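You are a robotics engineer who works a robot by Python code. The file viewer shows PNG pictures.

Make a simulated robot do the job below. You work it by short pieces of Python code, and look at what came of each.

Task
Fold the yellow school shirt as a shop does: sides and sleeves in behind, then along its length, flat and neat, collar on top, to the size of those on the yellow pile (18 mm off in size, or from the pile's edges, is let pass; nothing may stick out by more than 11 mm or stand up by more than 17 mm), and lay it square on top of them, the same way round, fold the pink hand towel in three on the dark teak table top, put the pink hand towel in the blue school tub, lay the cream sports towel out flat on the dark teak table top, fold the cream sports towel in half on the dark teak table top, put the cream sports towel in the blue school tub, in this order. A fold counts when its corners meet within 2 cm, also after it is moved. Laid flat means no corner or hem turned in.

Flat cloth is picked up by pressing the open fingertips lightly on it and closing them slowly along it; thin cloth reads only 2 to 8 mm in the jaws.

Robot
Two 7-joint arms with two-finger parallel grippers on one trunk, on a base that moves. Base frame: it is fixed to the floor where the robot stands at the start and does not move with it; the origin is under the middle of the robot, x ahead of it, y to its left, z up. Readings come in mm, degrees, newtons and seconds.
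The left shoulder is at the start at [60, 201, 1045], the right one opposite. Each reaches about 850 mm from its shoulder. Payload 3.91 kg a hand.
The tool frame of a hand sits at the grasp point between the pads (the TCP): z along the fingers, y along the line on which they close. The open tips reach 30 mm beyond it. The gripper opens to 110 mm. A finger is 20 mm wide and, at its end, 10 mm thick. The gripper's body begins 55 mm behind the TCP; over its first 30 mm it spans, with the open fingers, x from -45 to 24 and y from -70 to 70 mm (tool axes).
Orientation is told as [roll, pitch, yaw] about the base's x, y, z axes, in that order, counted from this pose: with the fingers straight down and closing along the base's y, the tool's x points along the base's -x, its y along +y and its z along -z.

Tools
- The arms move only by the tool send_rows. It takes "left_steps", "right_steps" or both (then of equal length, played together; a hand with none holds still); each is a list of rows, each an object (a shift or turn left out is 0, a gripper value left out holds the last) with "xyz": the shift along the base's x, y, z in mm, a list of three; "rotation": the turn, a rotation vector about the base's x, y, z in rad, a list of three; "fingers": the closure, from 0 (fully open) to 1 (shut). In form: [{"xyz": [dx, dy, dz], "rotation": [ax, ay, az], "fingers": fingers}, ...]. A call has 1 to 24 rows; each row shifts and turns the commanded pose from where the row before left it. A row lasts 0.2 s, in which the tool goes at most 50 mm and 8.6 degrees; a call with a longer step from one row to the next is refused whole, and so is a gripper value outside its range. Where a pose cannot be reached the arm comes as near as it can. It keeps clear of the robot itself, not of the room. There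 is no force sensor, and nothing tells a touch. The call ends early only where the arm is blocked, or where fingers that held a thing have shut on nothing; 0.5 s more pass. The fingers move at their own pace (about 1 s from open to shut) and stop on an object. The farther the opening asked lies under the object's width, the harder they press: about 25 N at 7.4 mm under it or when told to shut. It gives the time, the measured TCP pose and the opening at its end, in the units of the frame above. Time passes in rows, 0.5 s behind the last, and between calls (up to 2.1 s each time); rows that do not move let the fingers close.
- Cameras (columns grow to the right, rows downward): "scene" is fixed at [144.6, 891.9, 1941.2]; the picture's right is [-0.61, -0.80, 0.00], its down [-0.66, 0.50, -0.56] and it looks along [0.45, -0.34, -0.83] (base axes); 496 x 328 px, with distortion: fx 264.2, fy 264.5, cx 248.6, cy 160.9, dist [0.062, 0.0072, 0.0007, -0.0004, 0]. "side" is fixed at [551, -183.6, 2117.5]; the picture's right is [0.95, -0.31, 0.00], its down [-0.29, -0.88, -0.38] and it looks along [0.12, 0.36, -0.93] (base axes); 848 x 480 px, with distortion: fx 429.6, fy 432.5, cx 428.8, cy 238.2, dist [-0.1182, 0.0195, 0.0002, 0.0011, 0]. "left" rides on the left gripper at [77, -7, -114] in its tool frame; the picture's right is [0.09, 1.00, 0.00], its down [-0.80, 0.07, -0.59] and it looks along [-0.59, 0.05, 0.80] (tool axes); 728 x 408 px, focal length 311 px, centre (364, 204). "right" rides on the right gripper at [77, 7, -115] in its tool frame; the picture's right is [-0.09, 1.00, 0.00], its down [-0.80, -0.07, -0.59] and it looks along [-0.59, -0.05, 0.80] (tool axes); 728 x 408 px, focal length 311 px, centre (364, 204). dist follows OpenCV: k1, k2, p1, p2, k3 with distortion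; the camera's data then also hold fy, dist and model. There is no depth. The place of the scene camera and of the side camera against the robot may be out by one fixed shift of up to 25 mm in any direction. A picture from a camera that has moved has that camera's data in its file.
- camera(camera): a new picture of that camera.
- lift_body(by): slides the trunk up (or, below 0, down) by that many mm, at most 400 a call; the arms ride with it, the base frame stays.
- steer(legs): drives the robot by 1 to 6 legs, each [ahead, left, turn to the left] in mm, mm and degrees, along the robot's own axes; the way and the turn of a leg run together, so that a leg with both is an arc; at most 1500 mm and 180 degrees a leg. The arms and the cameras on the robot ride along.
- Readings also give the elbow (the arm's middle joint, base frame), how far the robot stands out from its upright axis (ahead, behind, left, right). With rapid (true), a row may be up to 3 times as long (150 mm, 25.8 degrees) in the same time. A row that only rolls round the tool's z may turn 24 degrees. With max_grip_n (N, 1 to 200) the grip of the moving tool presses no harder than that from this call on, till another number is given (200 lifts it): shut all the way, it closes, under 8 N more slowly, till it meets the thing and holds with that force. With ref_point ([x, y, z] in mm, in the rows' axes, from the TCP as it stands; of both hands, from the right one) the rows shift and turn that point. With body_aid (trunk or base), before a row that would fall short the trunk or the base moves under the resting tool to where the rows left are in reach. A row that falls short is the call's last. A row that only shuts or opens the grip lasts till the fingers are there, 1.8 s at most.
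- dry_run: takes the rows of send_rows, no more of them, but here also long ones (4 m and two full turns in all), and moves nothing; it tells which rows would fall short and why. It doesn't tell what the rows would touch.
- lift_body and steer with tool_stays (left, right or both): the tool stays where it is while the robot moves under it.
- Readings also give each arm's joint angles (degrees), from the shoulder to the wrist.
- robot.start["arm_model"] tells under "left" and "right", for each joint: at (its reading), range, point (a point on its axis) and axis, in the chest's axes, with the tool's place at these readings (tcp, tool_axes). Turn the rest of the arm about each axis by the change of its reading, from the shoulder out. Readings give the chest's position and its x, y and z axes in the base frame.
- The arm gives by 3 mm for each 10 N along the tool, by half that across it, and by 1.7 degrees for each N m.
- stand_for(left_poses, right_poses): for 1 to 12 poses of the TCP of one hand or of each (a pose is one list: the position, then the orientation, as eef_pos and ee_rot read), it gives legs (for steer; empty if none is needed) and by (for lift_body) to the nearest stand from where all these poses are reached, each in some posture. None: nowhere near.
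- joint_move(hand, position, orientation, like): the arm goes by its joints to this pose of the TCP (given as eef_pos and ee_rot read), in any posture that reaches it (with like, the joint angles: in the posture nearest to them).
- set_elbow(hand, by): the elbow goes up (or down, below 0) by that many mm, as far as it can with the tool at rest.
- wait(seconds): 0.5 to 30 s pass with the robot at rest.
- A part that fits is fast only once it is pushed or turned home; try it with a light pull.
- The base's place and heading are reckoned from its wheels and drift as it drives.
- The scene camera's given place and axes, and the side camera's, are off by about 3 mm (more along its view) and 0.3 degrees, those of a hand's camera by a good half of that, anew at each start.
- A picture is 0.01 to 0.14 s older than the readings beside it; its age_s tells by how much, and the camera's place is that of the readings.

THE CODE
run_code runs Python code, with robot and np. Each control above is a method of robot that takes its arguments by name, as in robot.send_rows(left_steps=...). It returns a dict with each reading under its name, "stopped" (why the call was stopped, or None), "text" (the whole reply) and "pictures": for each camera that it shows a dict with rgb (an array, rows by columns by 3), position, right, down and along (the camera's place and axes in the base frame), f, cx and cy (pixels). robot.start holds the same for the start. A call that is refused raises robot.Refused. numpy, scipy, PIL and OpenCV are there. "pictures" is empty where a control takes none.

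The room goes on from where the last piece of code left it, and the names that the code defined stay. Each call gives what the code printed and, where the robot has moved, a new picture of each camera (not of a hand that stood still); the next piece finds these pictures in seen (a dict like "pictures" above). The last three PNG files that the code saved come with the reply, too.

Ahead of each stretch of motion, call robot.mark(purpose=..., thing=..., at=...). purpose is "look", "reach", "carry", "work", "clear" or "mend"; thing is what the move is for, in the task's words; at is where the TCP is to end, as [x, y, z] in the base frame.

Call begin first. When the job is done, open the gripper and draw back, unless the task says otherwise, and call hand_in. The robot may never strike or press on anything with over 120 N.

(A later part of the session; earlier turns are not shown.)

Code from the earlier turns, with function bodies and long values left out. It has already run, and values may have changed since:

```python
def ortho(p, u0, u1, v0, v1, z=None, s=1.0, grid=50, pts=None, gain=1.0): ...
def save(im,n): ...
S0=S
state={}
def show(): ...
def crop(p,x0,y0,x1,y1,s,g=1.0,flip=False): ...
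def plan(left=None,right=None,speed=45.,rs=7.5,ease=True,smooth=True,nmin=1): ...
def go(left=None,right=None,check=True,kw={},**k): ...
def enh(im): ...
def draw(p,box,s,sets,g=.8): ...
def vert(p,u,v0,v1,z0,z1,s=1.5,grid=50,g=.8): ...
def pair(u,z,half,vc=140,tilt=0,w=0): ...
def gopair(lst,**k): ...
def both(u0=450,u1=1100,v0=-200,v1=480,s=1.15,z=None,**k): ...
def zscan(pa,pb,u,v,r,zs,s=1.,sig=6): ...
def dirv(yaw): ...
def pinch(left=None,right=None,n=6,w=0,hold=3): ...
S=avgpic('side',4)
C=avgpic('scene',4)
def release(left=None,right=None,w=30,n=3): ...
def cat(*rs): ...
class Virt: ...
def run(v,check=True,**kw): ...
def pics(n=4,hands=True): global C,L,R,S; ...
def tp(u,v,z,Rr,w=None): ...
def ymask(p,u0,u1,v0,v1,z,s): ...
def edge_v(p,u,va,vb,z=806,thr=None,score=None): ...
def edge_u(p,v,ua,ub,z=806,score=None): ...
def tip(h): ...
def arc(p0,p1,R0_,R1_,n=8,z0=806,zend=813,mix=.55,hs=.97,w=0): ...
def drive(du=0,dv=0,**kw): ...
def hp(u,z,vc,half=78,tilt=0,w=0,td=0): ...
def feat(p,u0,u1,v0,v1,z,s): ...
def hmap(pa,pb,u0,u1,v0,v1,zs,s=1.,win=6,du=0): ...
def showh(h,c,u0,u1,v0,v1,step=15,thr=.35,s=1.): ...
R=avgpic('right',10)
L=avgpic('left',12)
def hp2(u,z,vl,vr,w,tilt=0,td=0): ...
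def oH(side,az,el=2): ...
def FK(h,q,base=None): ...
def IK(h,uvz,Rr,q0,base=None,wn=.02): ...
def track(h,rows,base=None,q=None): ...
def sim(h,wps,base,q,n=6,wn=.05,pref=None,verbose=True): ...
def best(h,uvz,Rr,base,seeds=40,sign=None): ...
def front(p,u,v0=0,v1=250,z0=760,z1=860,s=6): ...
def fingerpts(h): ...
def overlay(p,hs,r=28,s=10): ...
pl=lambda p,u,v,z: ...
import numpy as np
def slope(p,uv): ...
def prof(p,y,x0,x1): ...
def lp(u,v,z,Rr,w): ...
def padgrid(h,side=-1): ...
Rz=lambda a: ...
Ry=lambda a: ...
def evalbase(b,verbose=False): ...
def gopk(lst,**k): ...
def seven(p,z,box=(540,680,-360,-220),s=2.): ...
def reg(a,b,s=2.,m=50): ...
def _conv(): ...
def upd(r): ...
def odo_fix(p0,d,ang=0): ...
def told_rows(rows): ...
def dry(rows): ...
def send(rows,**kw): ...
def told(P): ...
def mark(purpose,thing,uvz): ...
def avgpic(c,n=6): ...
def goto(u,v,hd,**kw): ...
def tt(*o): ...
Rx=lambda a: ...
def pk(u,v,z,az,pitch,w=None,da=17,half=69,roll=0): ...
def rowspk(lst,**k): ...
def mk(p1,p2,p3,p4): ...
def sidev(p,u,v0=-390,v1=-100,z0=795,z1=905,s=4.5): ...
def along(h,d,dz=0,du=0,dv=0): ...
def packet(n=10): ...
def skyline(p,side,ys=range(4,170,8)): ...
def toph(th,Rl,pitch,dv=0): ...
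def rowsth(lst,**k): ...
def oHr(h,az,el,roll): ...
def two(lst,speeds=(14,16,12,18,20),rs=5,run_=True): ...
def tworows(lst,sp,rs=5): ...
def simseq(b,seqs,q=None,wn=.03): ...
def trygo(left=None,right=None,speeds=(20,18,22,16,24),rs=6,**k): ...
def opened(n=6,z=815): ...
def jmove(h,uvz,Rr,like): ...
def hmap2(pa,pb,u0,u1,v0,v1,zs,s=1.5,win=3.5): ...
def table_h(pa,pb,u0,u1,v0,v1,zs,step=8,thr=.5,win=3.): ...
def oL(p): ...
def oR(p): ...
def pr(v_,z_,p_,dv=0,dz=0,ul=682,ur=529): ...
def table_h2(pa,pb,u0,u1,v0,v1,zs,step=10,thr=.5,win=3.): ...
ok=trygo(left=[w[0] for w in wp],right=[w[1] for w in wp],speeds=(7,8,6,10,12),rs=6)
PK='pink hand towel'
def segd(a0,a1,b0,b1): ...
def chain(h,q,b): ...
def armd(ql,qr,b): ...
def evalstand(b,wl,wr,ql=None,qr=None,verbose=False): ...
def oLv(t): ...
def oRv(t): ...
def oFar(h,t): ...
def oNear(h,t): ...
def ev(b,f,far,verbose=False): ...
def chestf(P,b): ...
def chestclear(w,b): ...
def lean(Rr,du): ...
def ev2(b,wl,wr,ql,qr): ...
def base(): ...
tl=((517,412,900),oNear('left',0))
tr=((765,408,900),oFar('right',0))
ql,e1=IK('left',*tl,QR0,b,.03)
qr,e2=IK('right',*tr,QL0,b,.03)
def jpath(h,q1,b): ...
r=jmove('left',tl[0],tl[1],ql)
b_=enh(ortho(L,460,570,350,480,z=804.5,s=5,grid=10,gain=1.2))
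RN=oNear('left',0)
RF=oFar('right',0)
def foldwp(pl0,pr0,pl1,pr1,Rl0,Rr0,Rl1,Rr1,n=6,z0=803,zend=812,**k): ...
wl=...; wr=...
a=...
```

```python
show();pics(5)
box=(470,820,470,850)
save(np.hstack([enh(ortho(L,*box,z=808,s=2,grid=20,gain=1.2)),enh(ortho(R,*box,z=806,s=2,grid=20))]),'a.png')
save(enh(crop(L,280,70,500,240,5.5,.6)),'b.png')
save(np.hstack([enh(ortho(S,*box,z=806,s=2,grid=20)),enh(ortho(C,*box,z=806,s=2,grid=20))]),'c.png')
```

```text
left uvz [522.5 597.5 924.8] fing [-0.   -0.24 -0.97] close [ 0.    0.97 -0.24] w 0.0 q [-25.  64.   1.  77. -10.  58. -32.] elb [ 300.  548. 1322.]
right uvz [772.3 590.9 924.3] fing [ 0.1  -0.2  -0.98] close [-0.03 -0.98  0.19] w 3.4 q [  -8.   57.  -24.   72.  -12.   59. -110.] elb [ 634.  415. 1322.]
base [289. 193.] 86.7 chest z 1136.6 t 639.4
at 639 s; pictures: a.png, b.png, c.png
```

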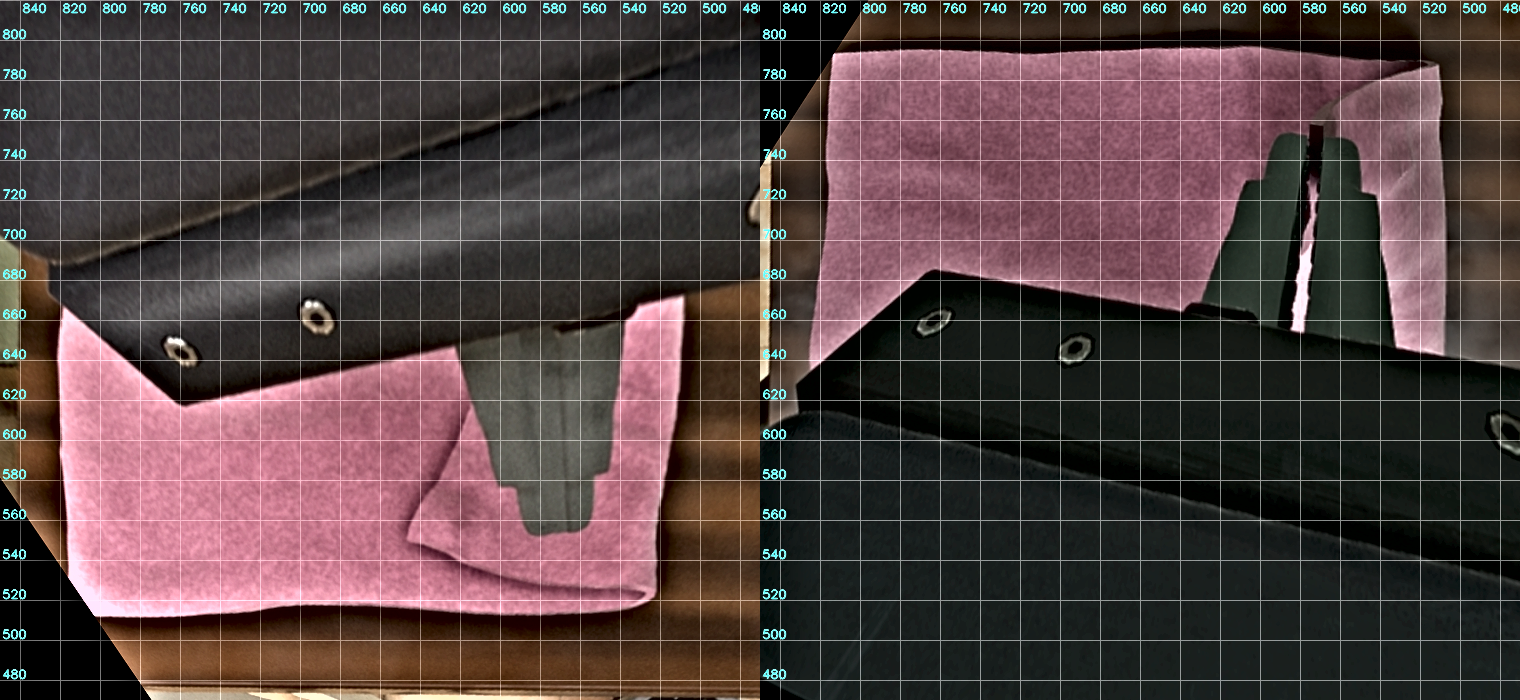

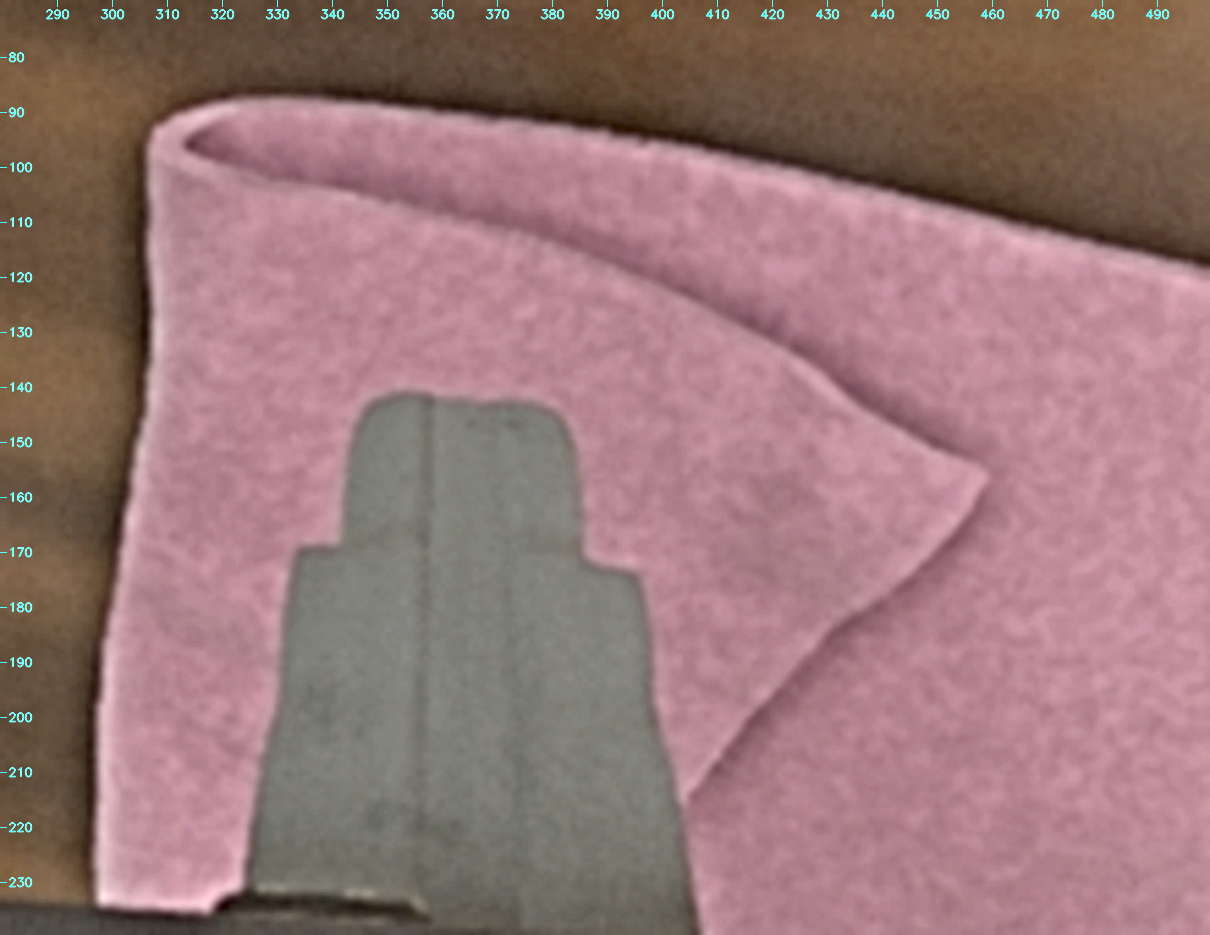

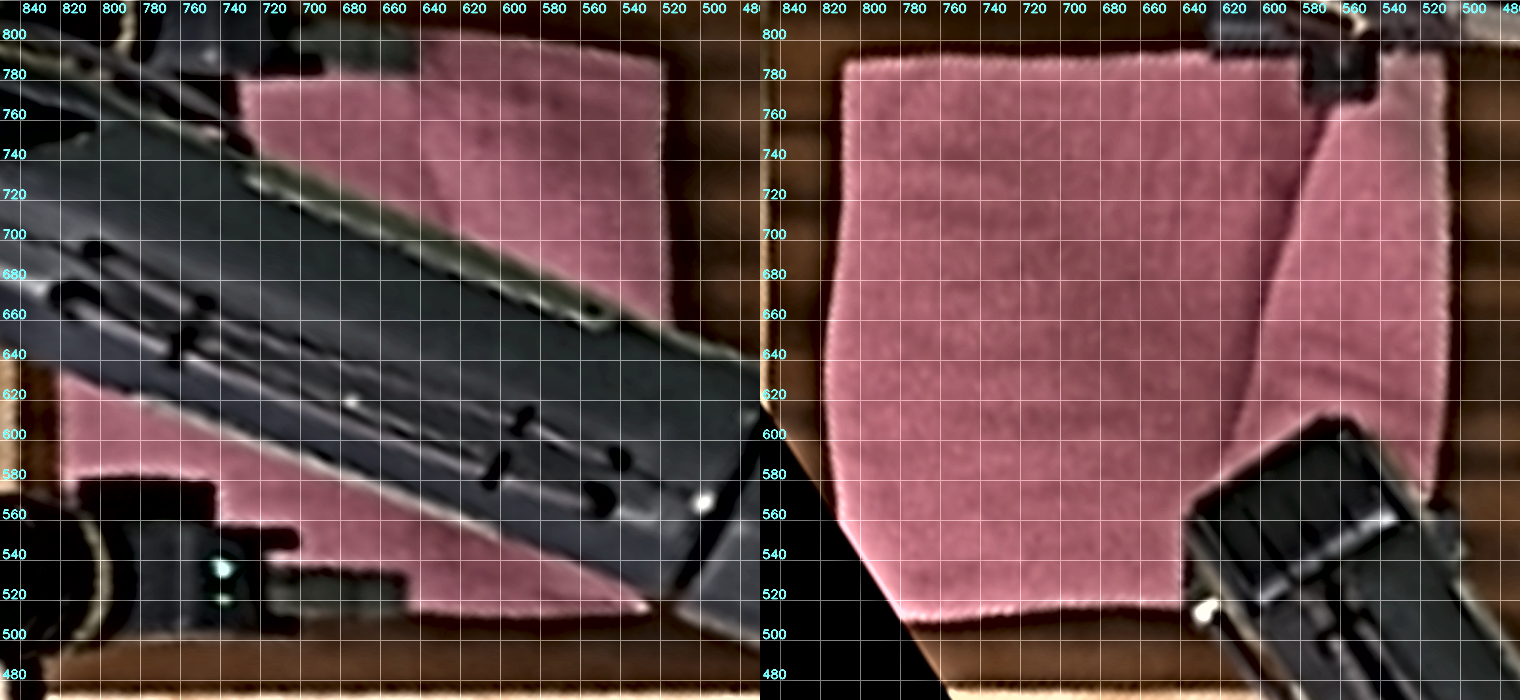

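```python
mark('mend',PK,(556,638,865))
Re=lean(oFar('right',-18),10)
ok=trygo(left=[((540,620,895),oNear('left',-7),34),((556,638,868),oNear('left',0),34)],right=[tp(777,632,858,lean(oFar('right',-15),8),0),tp(779,665,816,Re,0)],speeds=(18,20,16),rs=6);print(ok)
show();pics(5)
save(np.hstack([enh(ortho(L,490,620,580,720,z=809,s=5,grid=10,gain=1.2)),enh(ortho(R,700,830,600,740,z=807,s=5,grid=10))]),'a.png')
save(np.hstack([enh(crop(L,260,40,480,240,3.4,.6)),enh(crop(R,250,40,470,240,3.4,.6))]),'b.png')
```

```text
True
left uvz [555.9 638.5 867.8] fing [-0.  0. -1.] close [0. 1. 0.] w 33.0 q [-30.  73.  -6.  70. -17.  48. -26.] elb [ 348.  532. 1285.]
right uvz [773.6 674.  843.7] fing [ 0.17 -0.3  -0.94] close [-0.05 -0.95  0.3 ] w 3.4 q [  -3.   84.  -23.   33.  -13.   77. -107.] elb [ 624.  478. 1176.]
base [289. 193.] 86.7 chest z 1136.6 t 641.6
at 642 s; pictures: scene, right, left, side, a.png, b.png
```

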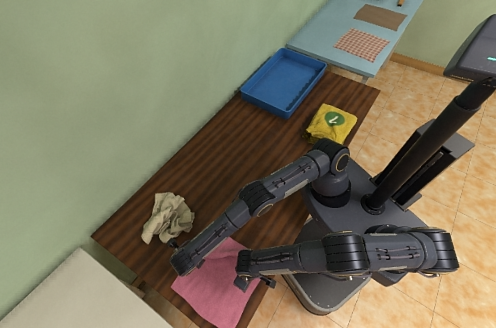

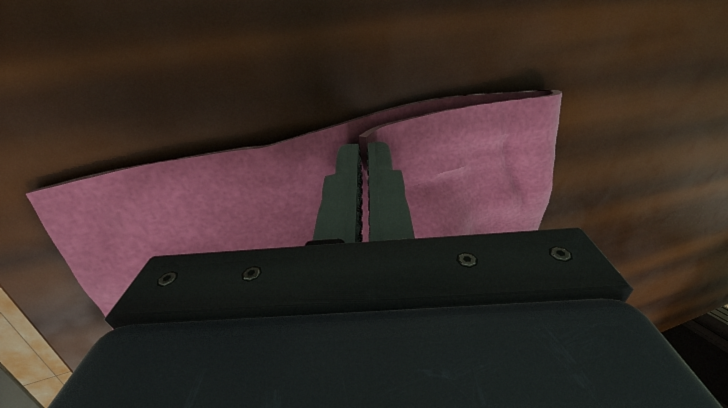

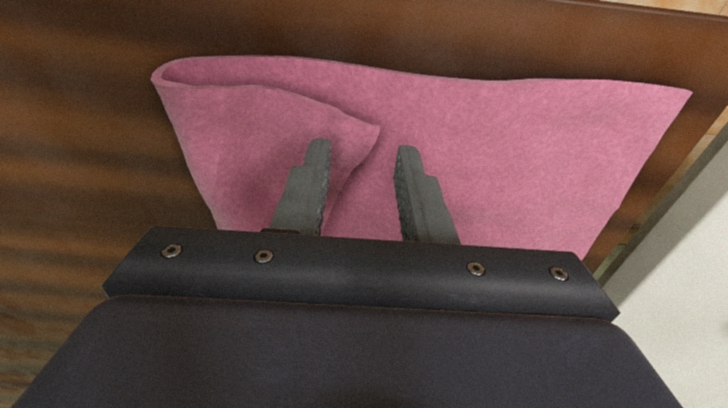

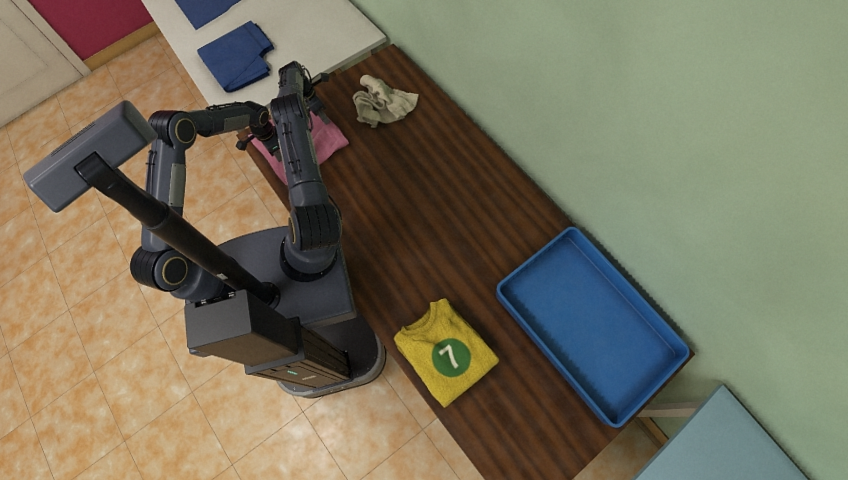

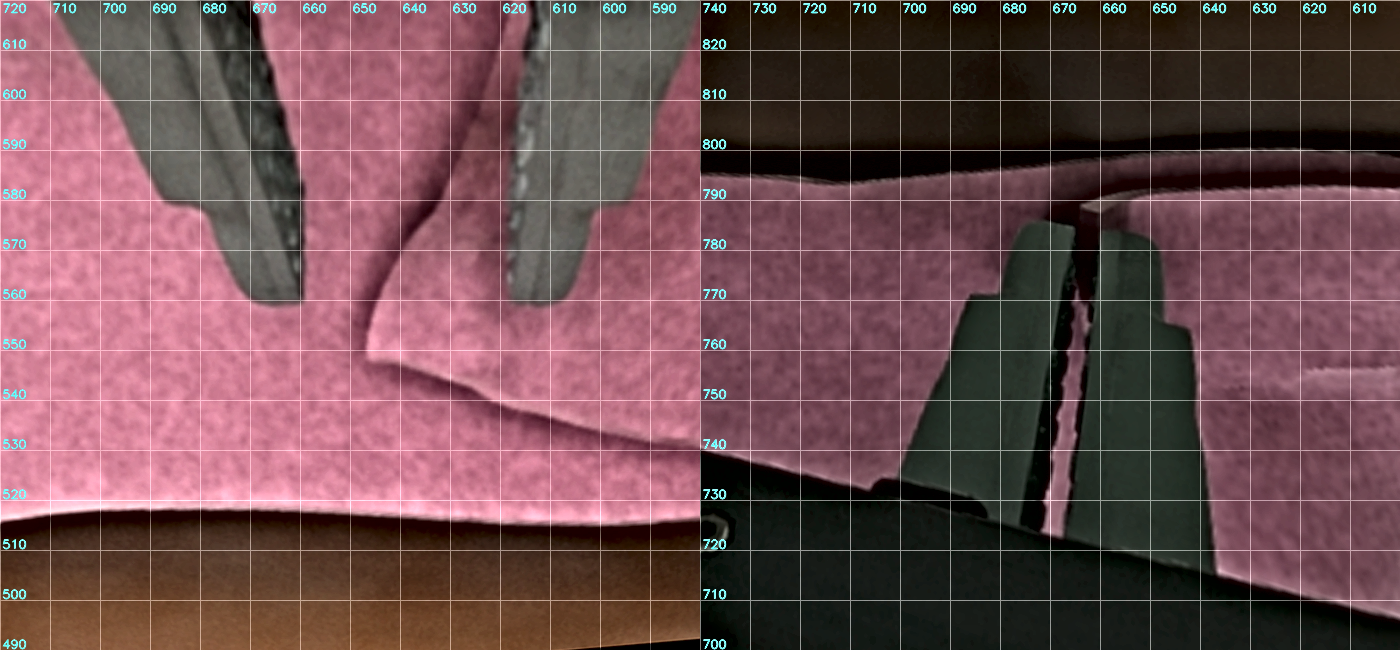

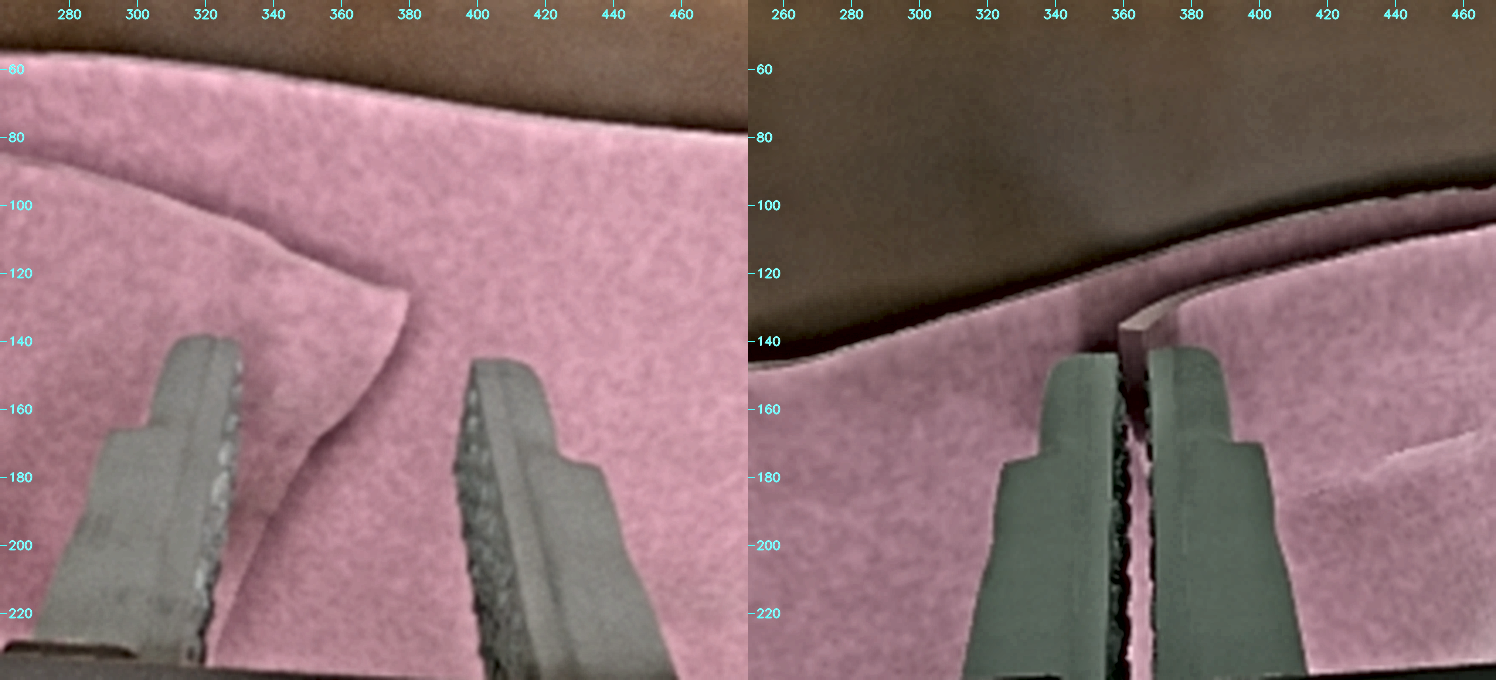

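```python
mark('mend',PK,(556,624,837))
go(left=[((556,638,837.5),RN,33)],speed=14)
pinch(left=(0,-13,0),n=6)
print(state['left_grip_width'])
go(left=[((550,632,852),oNear('left',-5),0)],speed=9)
show();pics(4)
save(enh(crop(L,140,30,560,240,3.4,.6)),'b.png')
```

```text
2.9
left uvz [549.8 632.7 851.3] fing [-0.   -0.09 -1.  ] close [ 0.    1.   -0.09] w 2.9 q [-27.  75.  -3.  69. -15.  50. -30.] elb [ 342.  549. 1269.]
right uvz [773.9 674.3 844.1] fing [ 0.17 -0.3  -0.94] close [-0.05 -0.95  0.3 ] w 3.4 q [  -3.   84.  -23.   33.  -13.   77. -107.] elb [ 624.  478. 1176.]
base [289. 193.] 86.7 chest z 1136.5 t 646.5
at 647 s; pictures: scene, left, side, b.png
```

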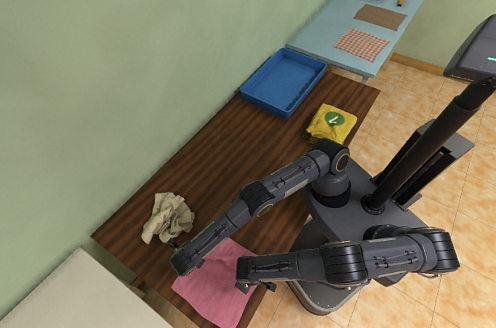

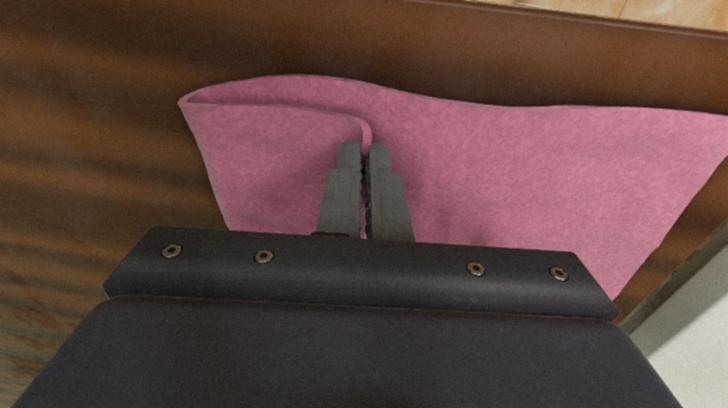

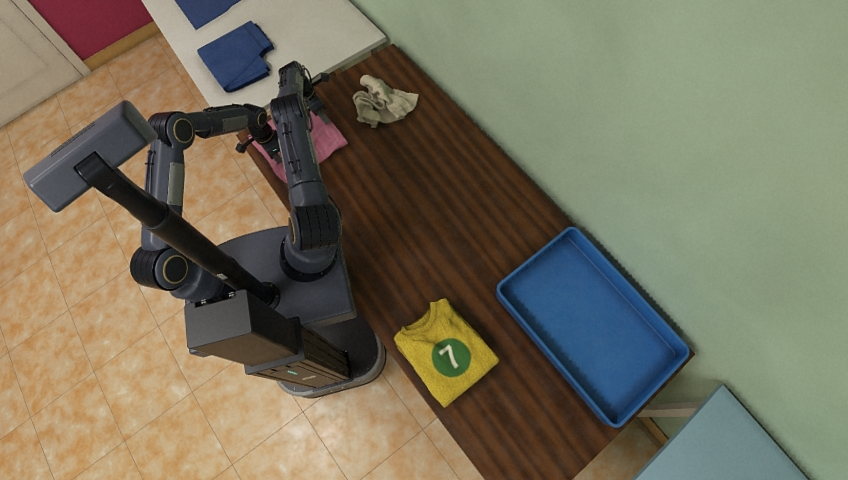

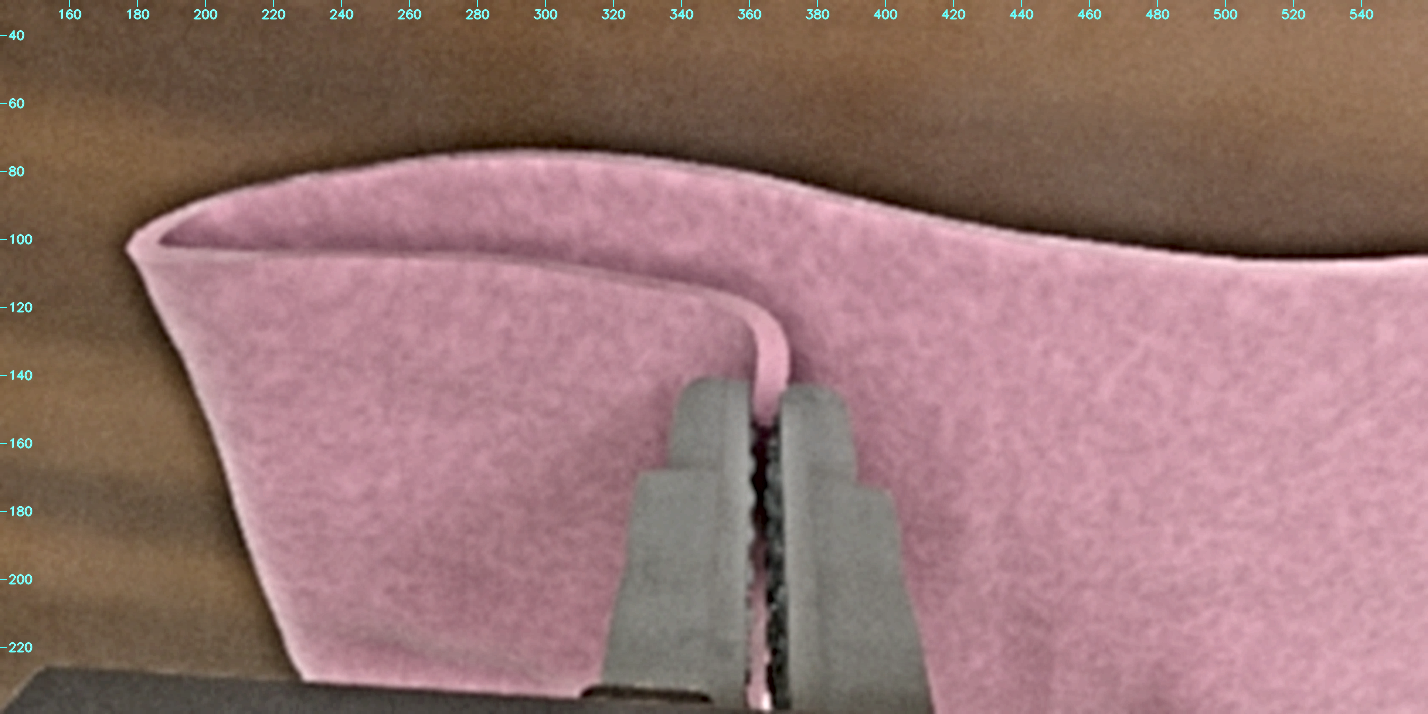

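```python
mark('work',PK,(527,668,845))
ok=trygo(left=[tp(536,645,829,oNear('left',-14),0),tp(525,657,818,oNear('left',-25),0)],right=[tp(781,666,817,Re,0),tp(783,666,816,Re,0)],speeds=(9,10,8),rs=5);print(ok)
show();pics(5)
box=(470,820,480,850)
save(np.hstack([enh(ortho(L,*box,z=808,s=2,grid=20,gain=1.2)),enh(ortho(R,*box,z=808,s=2,grid=20))]),'a.png')
save(np.hstack([enh(ortho(S,*box,z=806,s=2,grid=20)),enh(ortho(C,*box,z=806,s=2,grid=20))]),'c.png')
```

```text
STOPPED: stopped in row 7 (right hand): the held thing left the tool; the commanded pose is now the measured one
time: 648.9
left_eef_pos: [267.3, 808.3, 844.7]
left_ee_rot: [-25.0, 0.0, 20.9]
left_grip_width: 2.9
left_joint angles: [-13.1, 83.2, 4.8, 48.0, -8.1, 73.6, -44.5]
left_elbow: [90.0, 667.0, 1200.0]
right_eef_pos: [501.2, 904.0, 843.9]
right_ee_rot: [17.8, 10.1, -158.7]
right_grip_width: 0.0
right_joint angles: [-2.7, 84.9, -23.3, 30.9, -13.1, 78.0, -107.3]
right_elbow: [431.0, 665.0, 1171.0]
left joints allow a turn about the tool's z of: [140.0, -240.0]
right joints allow a turn about the tool's z of: [290.0, -70.0]
trunk travel left (down, up): [-581.0, 9.0]
robot x, y, heading: [217.9, 277.3, 88.2]
stands out: [730.0, 290.0, 290.0, 320.0]
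chest position: [221.6, 278.8, 1136.5]
chest axes: [[0.0336, 0.9994, -0.0032], [-0.9994, 0.0336, 0.0004], [0.0006, 0.0032, 1.0]]
stopped in row 7 (right hand): the held thing left the tool; the commanded pose is now the measured one
{'left': ([-0.0, 0.9, -0.5], 0.1), 'right': ([-0.4, 0.9, -0.2], 0.4)}
Traceback (most recent call last):
  File "code190", line 2, in <module>
    ok=trygo(left=[tp(536,645,829,oNear('left',-14),0),tp(525,657,818,oNear('left',-25),0)],right=[tp(781,666,817,Re,0),tp(783,666,816,Re,0)],speeds=(9,10,8),rs=5);print(ok)
  File "code141", line 5, in trygo
    if 'every row' in t: send(rows);return True
                         ~~~~^^^^^^
  File "code100", line 46, in send
    print(r['text']);print(e);globals()['cmd_old']={h:[cmd[h][0].copy(),cmd[h][1].copy()] for h in cmd};sync();raise Short()
                                                                                                               ^^^^^^^^^^^^^
Short
at 649 s; pictures: scene, right, left, side
```

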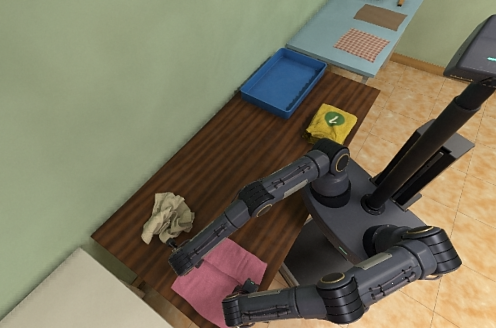

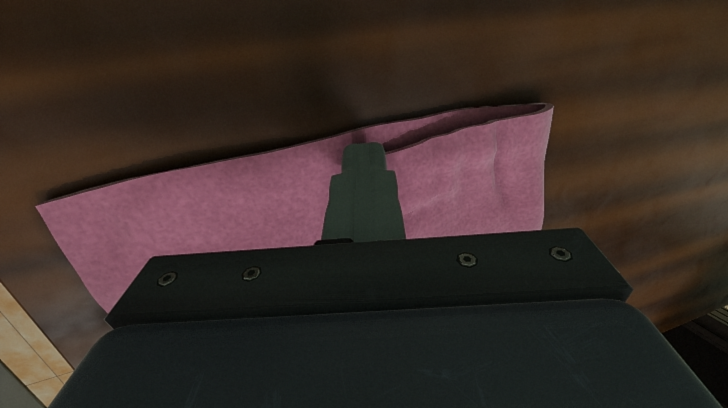

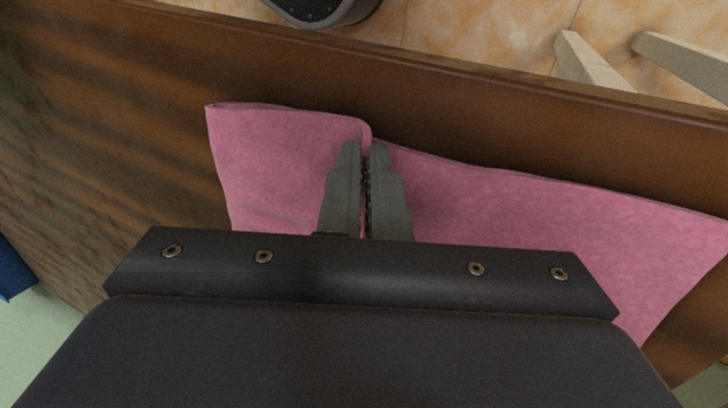

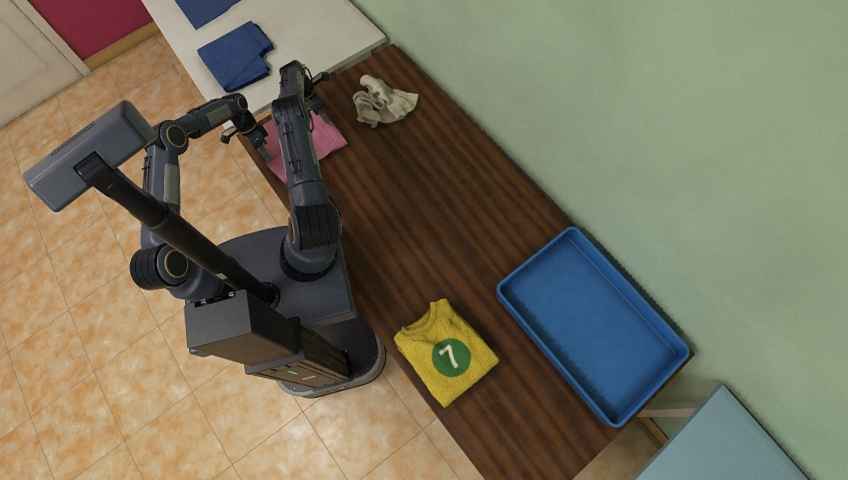

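```python
show();pics(5)
box=(470,820,480,850)
save(np.hstack([enh(ortho(L,*box,z=808,s=2,grid=20,gain=1.2)),enh(ortho(R,*box,z=808,s=2,grid=20))]),'a.png')
save(np.hstack([enh(ortho(S,*box,z=806,s=2,grid=20)),enh(ortho(C,*box,z=806,s=2,grid=20))]),'c.png')
```

```text
left uvz [525.  670.6 844.7] fing [-0.   -0.42 -0.91] close [ 0.    0.91 -0.42] w 2.9 q [-13.  83.   5.  48.  -8.  74. -44.] elb [ 309.  602. 1200.]
right uvz [777.6 676.2 843.9] fing [ 0.17 -0.3  -0.94] close [-0.05 -0.95  0.3 ] w 0.0 q [  -3.   85.  -23.   31.  -13.   78. -107.] elb [ 626.  478. 1171.]
base [289. 193.] 86.7 chest z 1136.5 t 648.9
at 649 s; pictures: a.png, c.png
```

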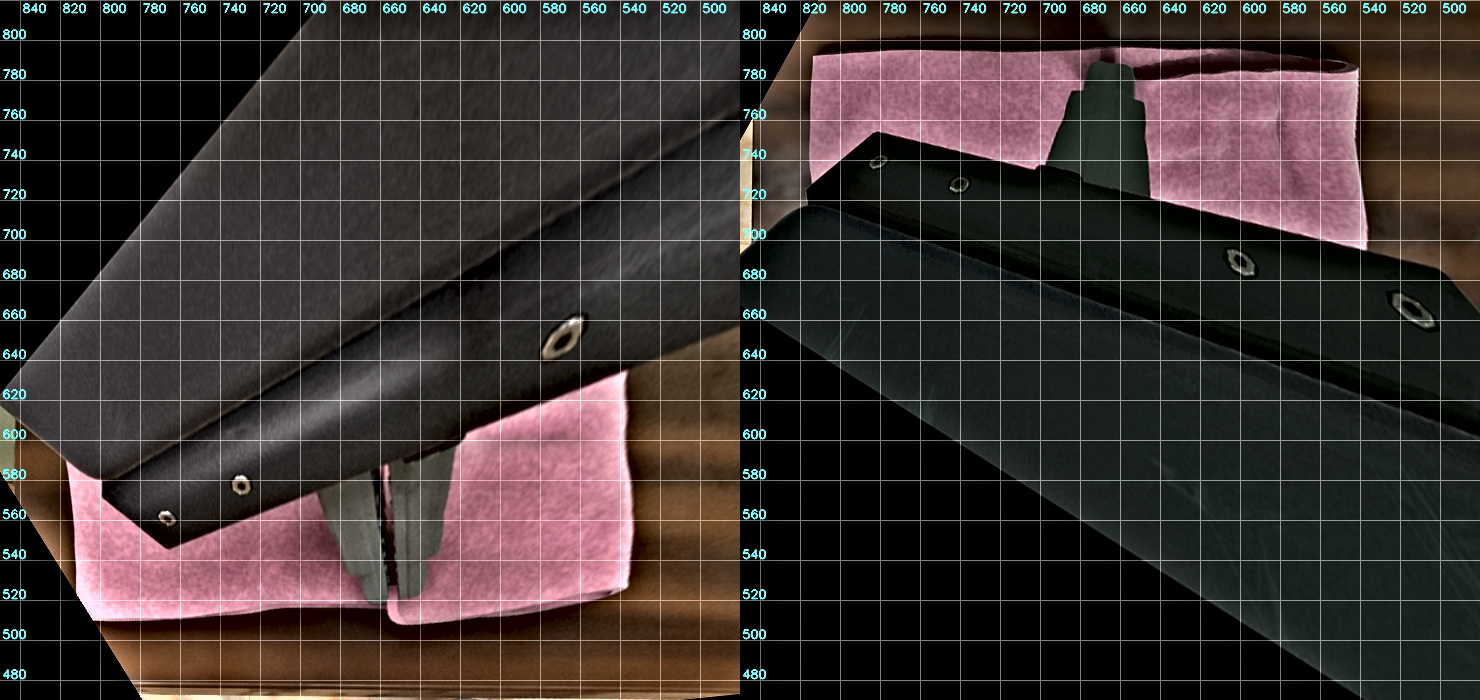

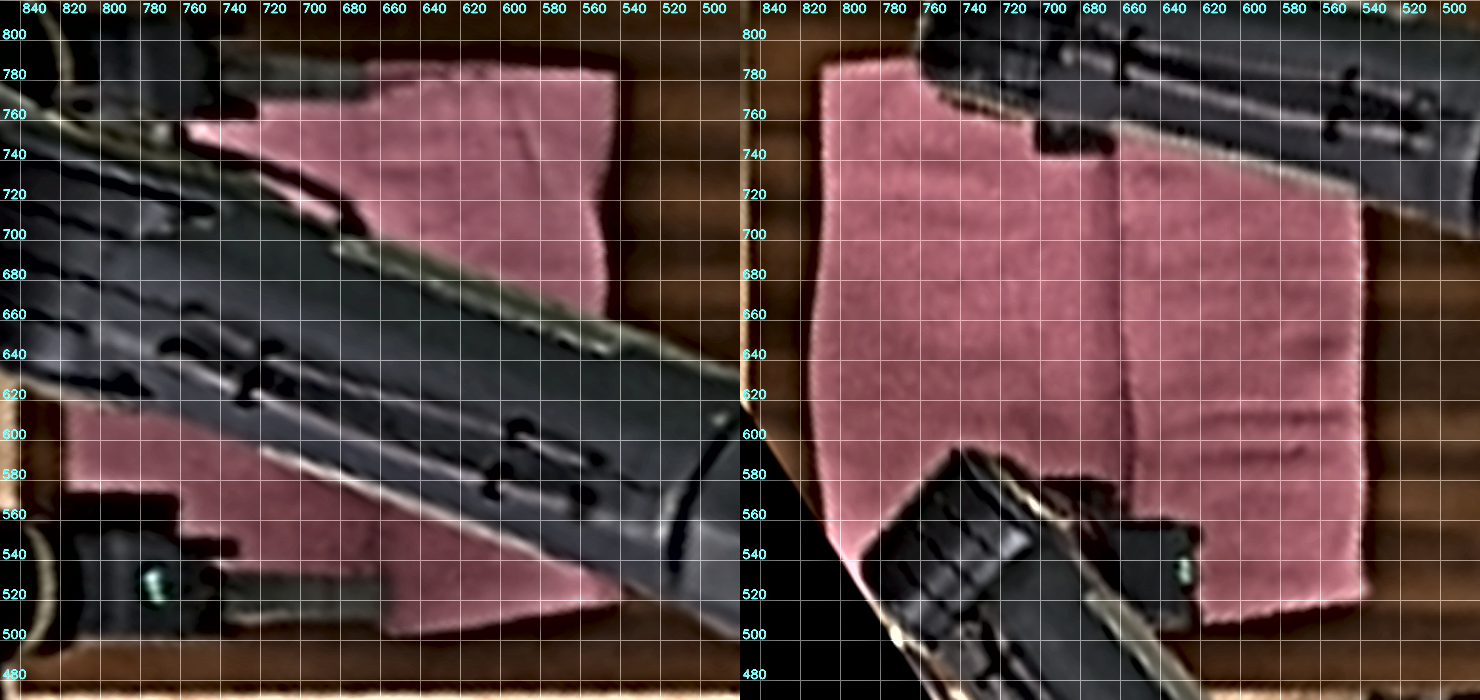

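```python
mark('mend',PK,(768,657,862))
ok=trygo(left=[tp(533,657,817,oNear('left',-25),0)],right=[((768,657,862),oFar('right',0),33)],speeds=(9,10,8),rs=5);print(ok)
show();pics(5)
save(np.hstack([enh(ortho(L,490,620,600,740,z=809,s=5,grid=10,gain=1.2)),enh(ortho(R,700,830,600,740,z=809,s=5,grid=10))]),'a.png')
```

```text
True
left uvz [533.8 669.1 844.3] fing [-0.   -0.42 -0.91] close [ 0.    0.91 -0.42] w 2.9 q [-14.  84.   5.  46.  -8.  74. -44.] elb [ 315.  599. 1195.]
right uvz [767.9 656.  862.4] fing [-0. -0. -1.] close [-0. -1.  0.] w 33.5 q [   0.   66.  -15.   61.   -8.   51. -114.] elb [ 666.  432. 1264.]
base [289. 193.] 86.7 chest z 1136.5 t 651.4
at 651 s; pictures: scene, right, left, side, a.png
```

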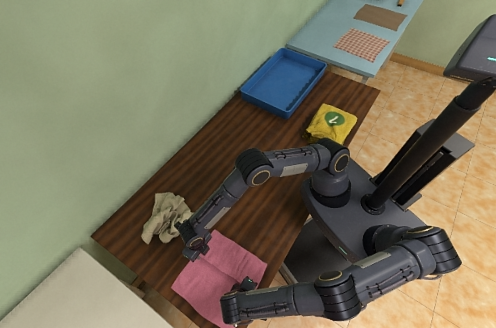

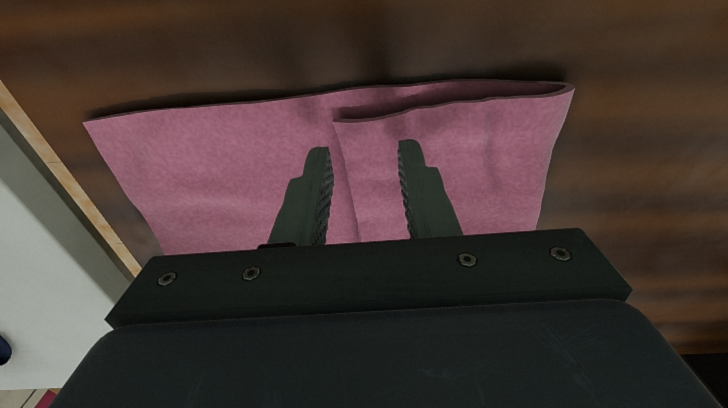

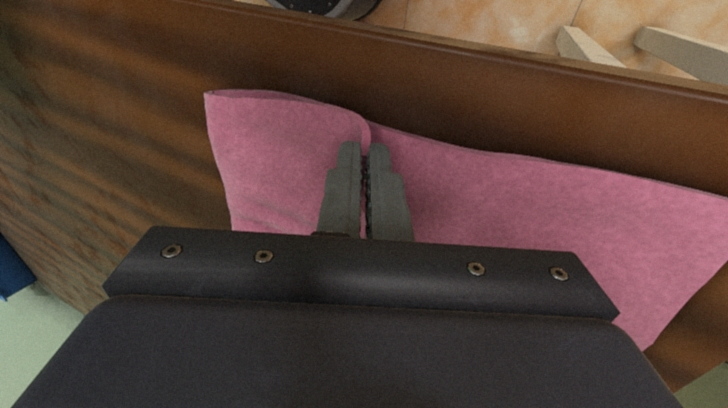

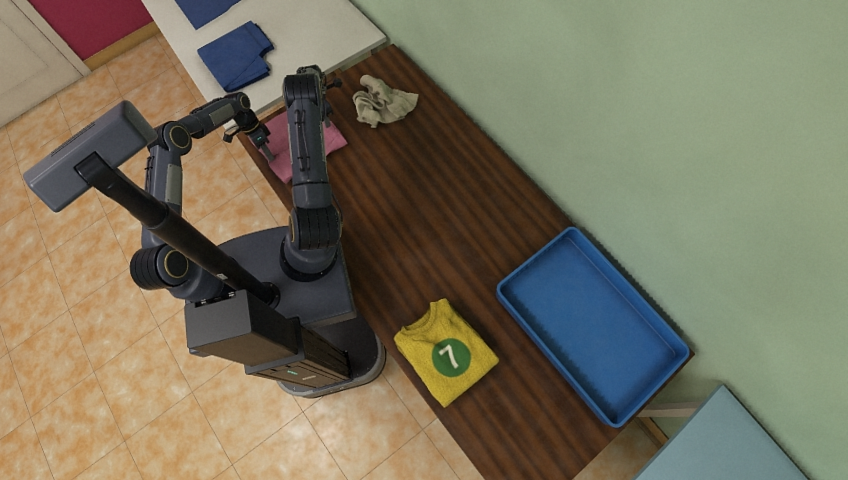

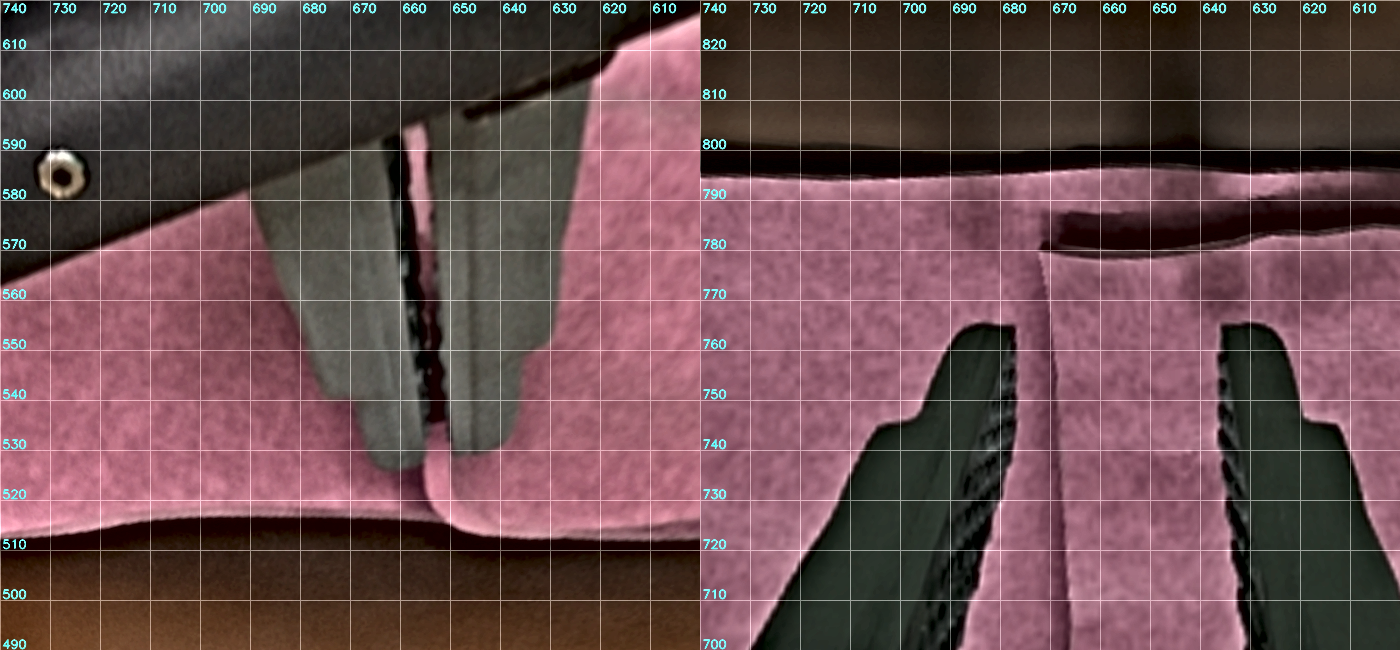

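```python
mark('mend',PK,(782,655,845))
go(right=[((769,664,837.5),RF,33)],speed=14)
pinch(right=(0,-13,0),n=6)
print(state['right_grip_width'])
ok=trygo(left=[tp(535,657,817,oNear('left',-25),0),tp(537,657,815,oNear('left',-25),0)],right=[tp(775,652,818,oFar('right',-8),0),tp(783,653,815,oFar('right',-15),0)],speeds=(7,8,6),rs=5);print(ok)
mark('clear',PK,(535,690,885))
with Virt() as v:
    v.add(release(left=(0,6,0),right=(0,6,0),w=16,n=3))
    v.add(plan(left=[tp(537,678,818,oNear('left',-22),22),tp(535,695,860,oNear('left',-8),34)],right=[tp(783,674,818,oFar('right',-12),22),tp(778,685,860,oFar('right',-3),34)],speed=14))
run(v)
show();pics(5)
box=(470,820,480,850)
save(np.hstack([enh(ortho(L,*box,z=808,s=2,grid=20,gain=1.2)),enh(ortho(R,*box,z=808,s=2,grid=20))]),'a.png')
save(np.hstack([enh(ortho(S,*box,z=806,s=2,grid=20)),enh(ortho(C,*box,z=806,s=2,grid=20))]),'c.png')
```

```text
2.9
True
left uvz [535.6 698.9 889.8] fing [-0.   -0.14 -0.99] close [ 0.    0.99 -0.14] w 32.8 q [-20.  74.  -1.  57. -14.  62. -38.] elb [ 315.  576. 1261.]
right uvz [778.  685.9 889.4] fing [ 0.   -0.05 -1.  ] close [-0.   -1.    0.05] w 32.8 q [   0.   70.  -14.   47.   -9.   65. -114.] elb [ 660.  444. 1243.]
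base [289. 193.] 86.7 chest z 1136.5 t 658.5
at 658 s; pictures: scene, right, left, side, a.png, c.png
```

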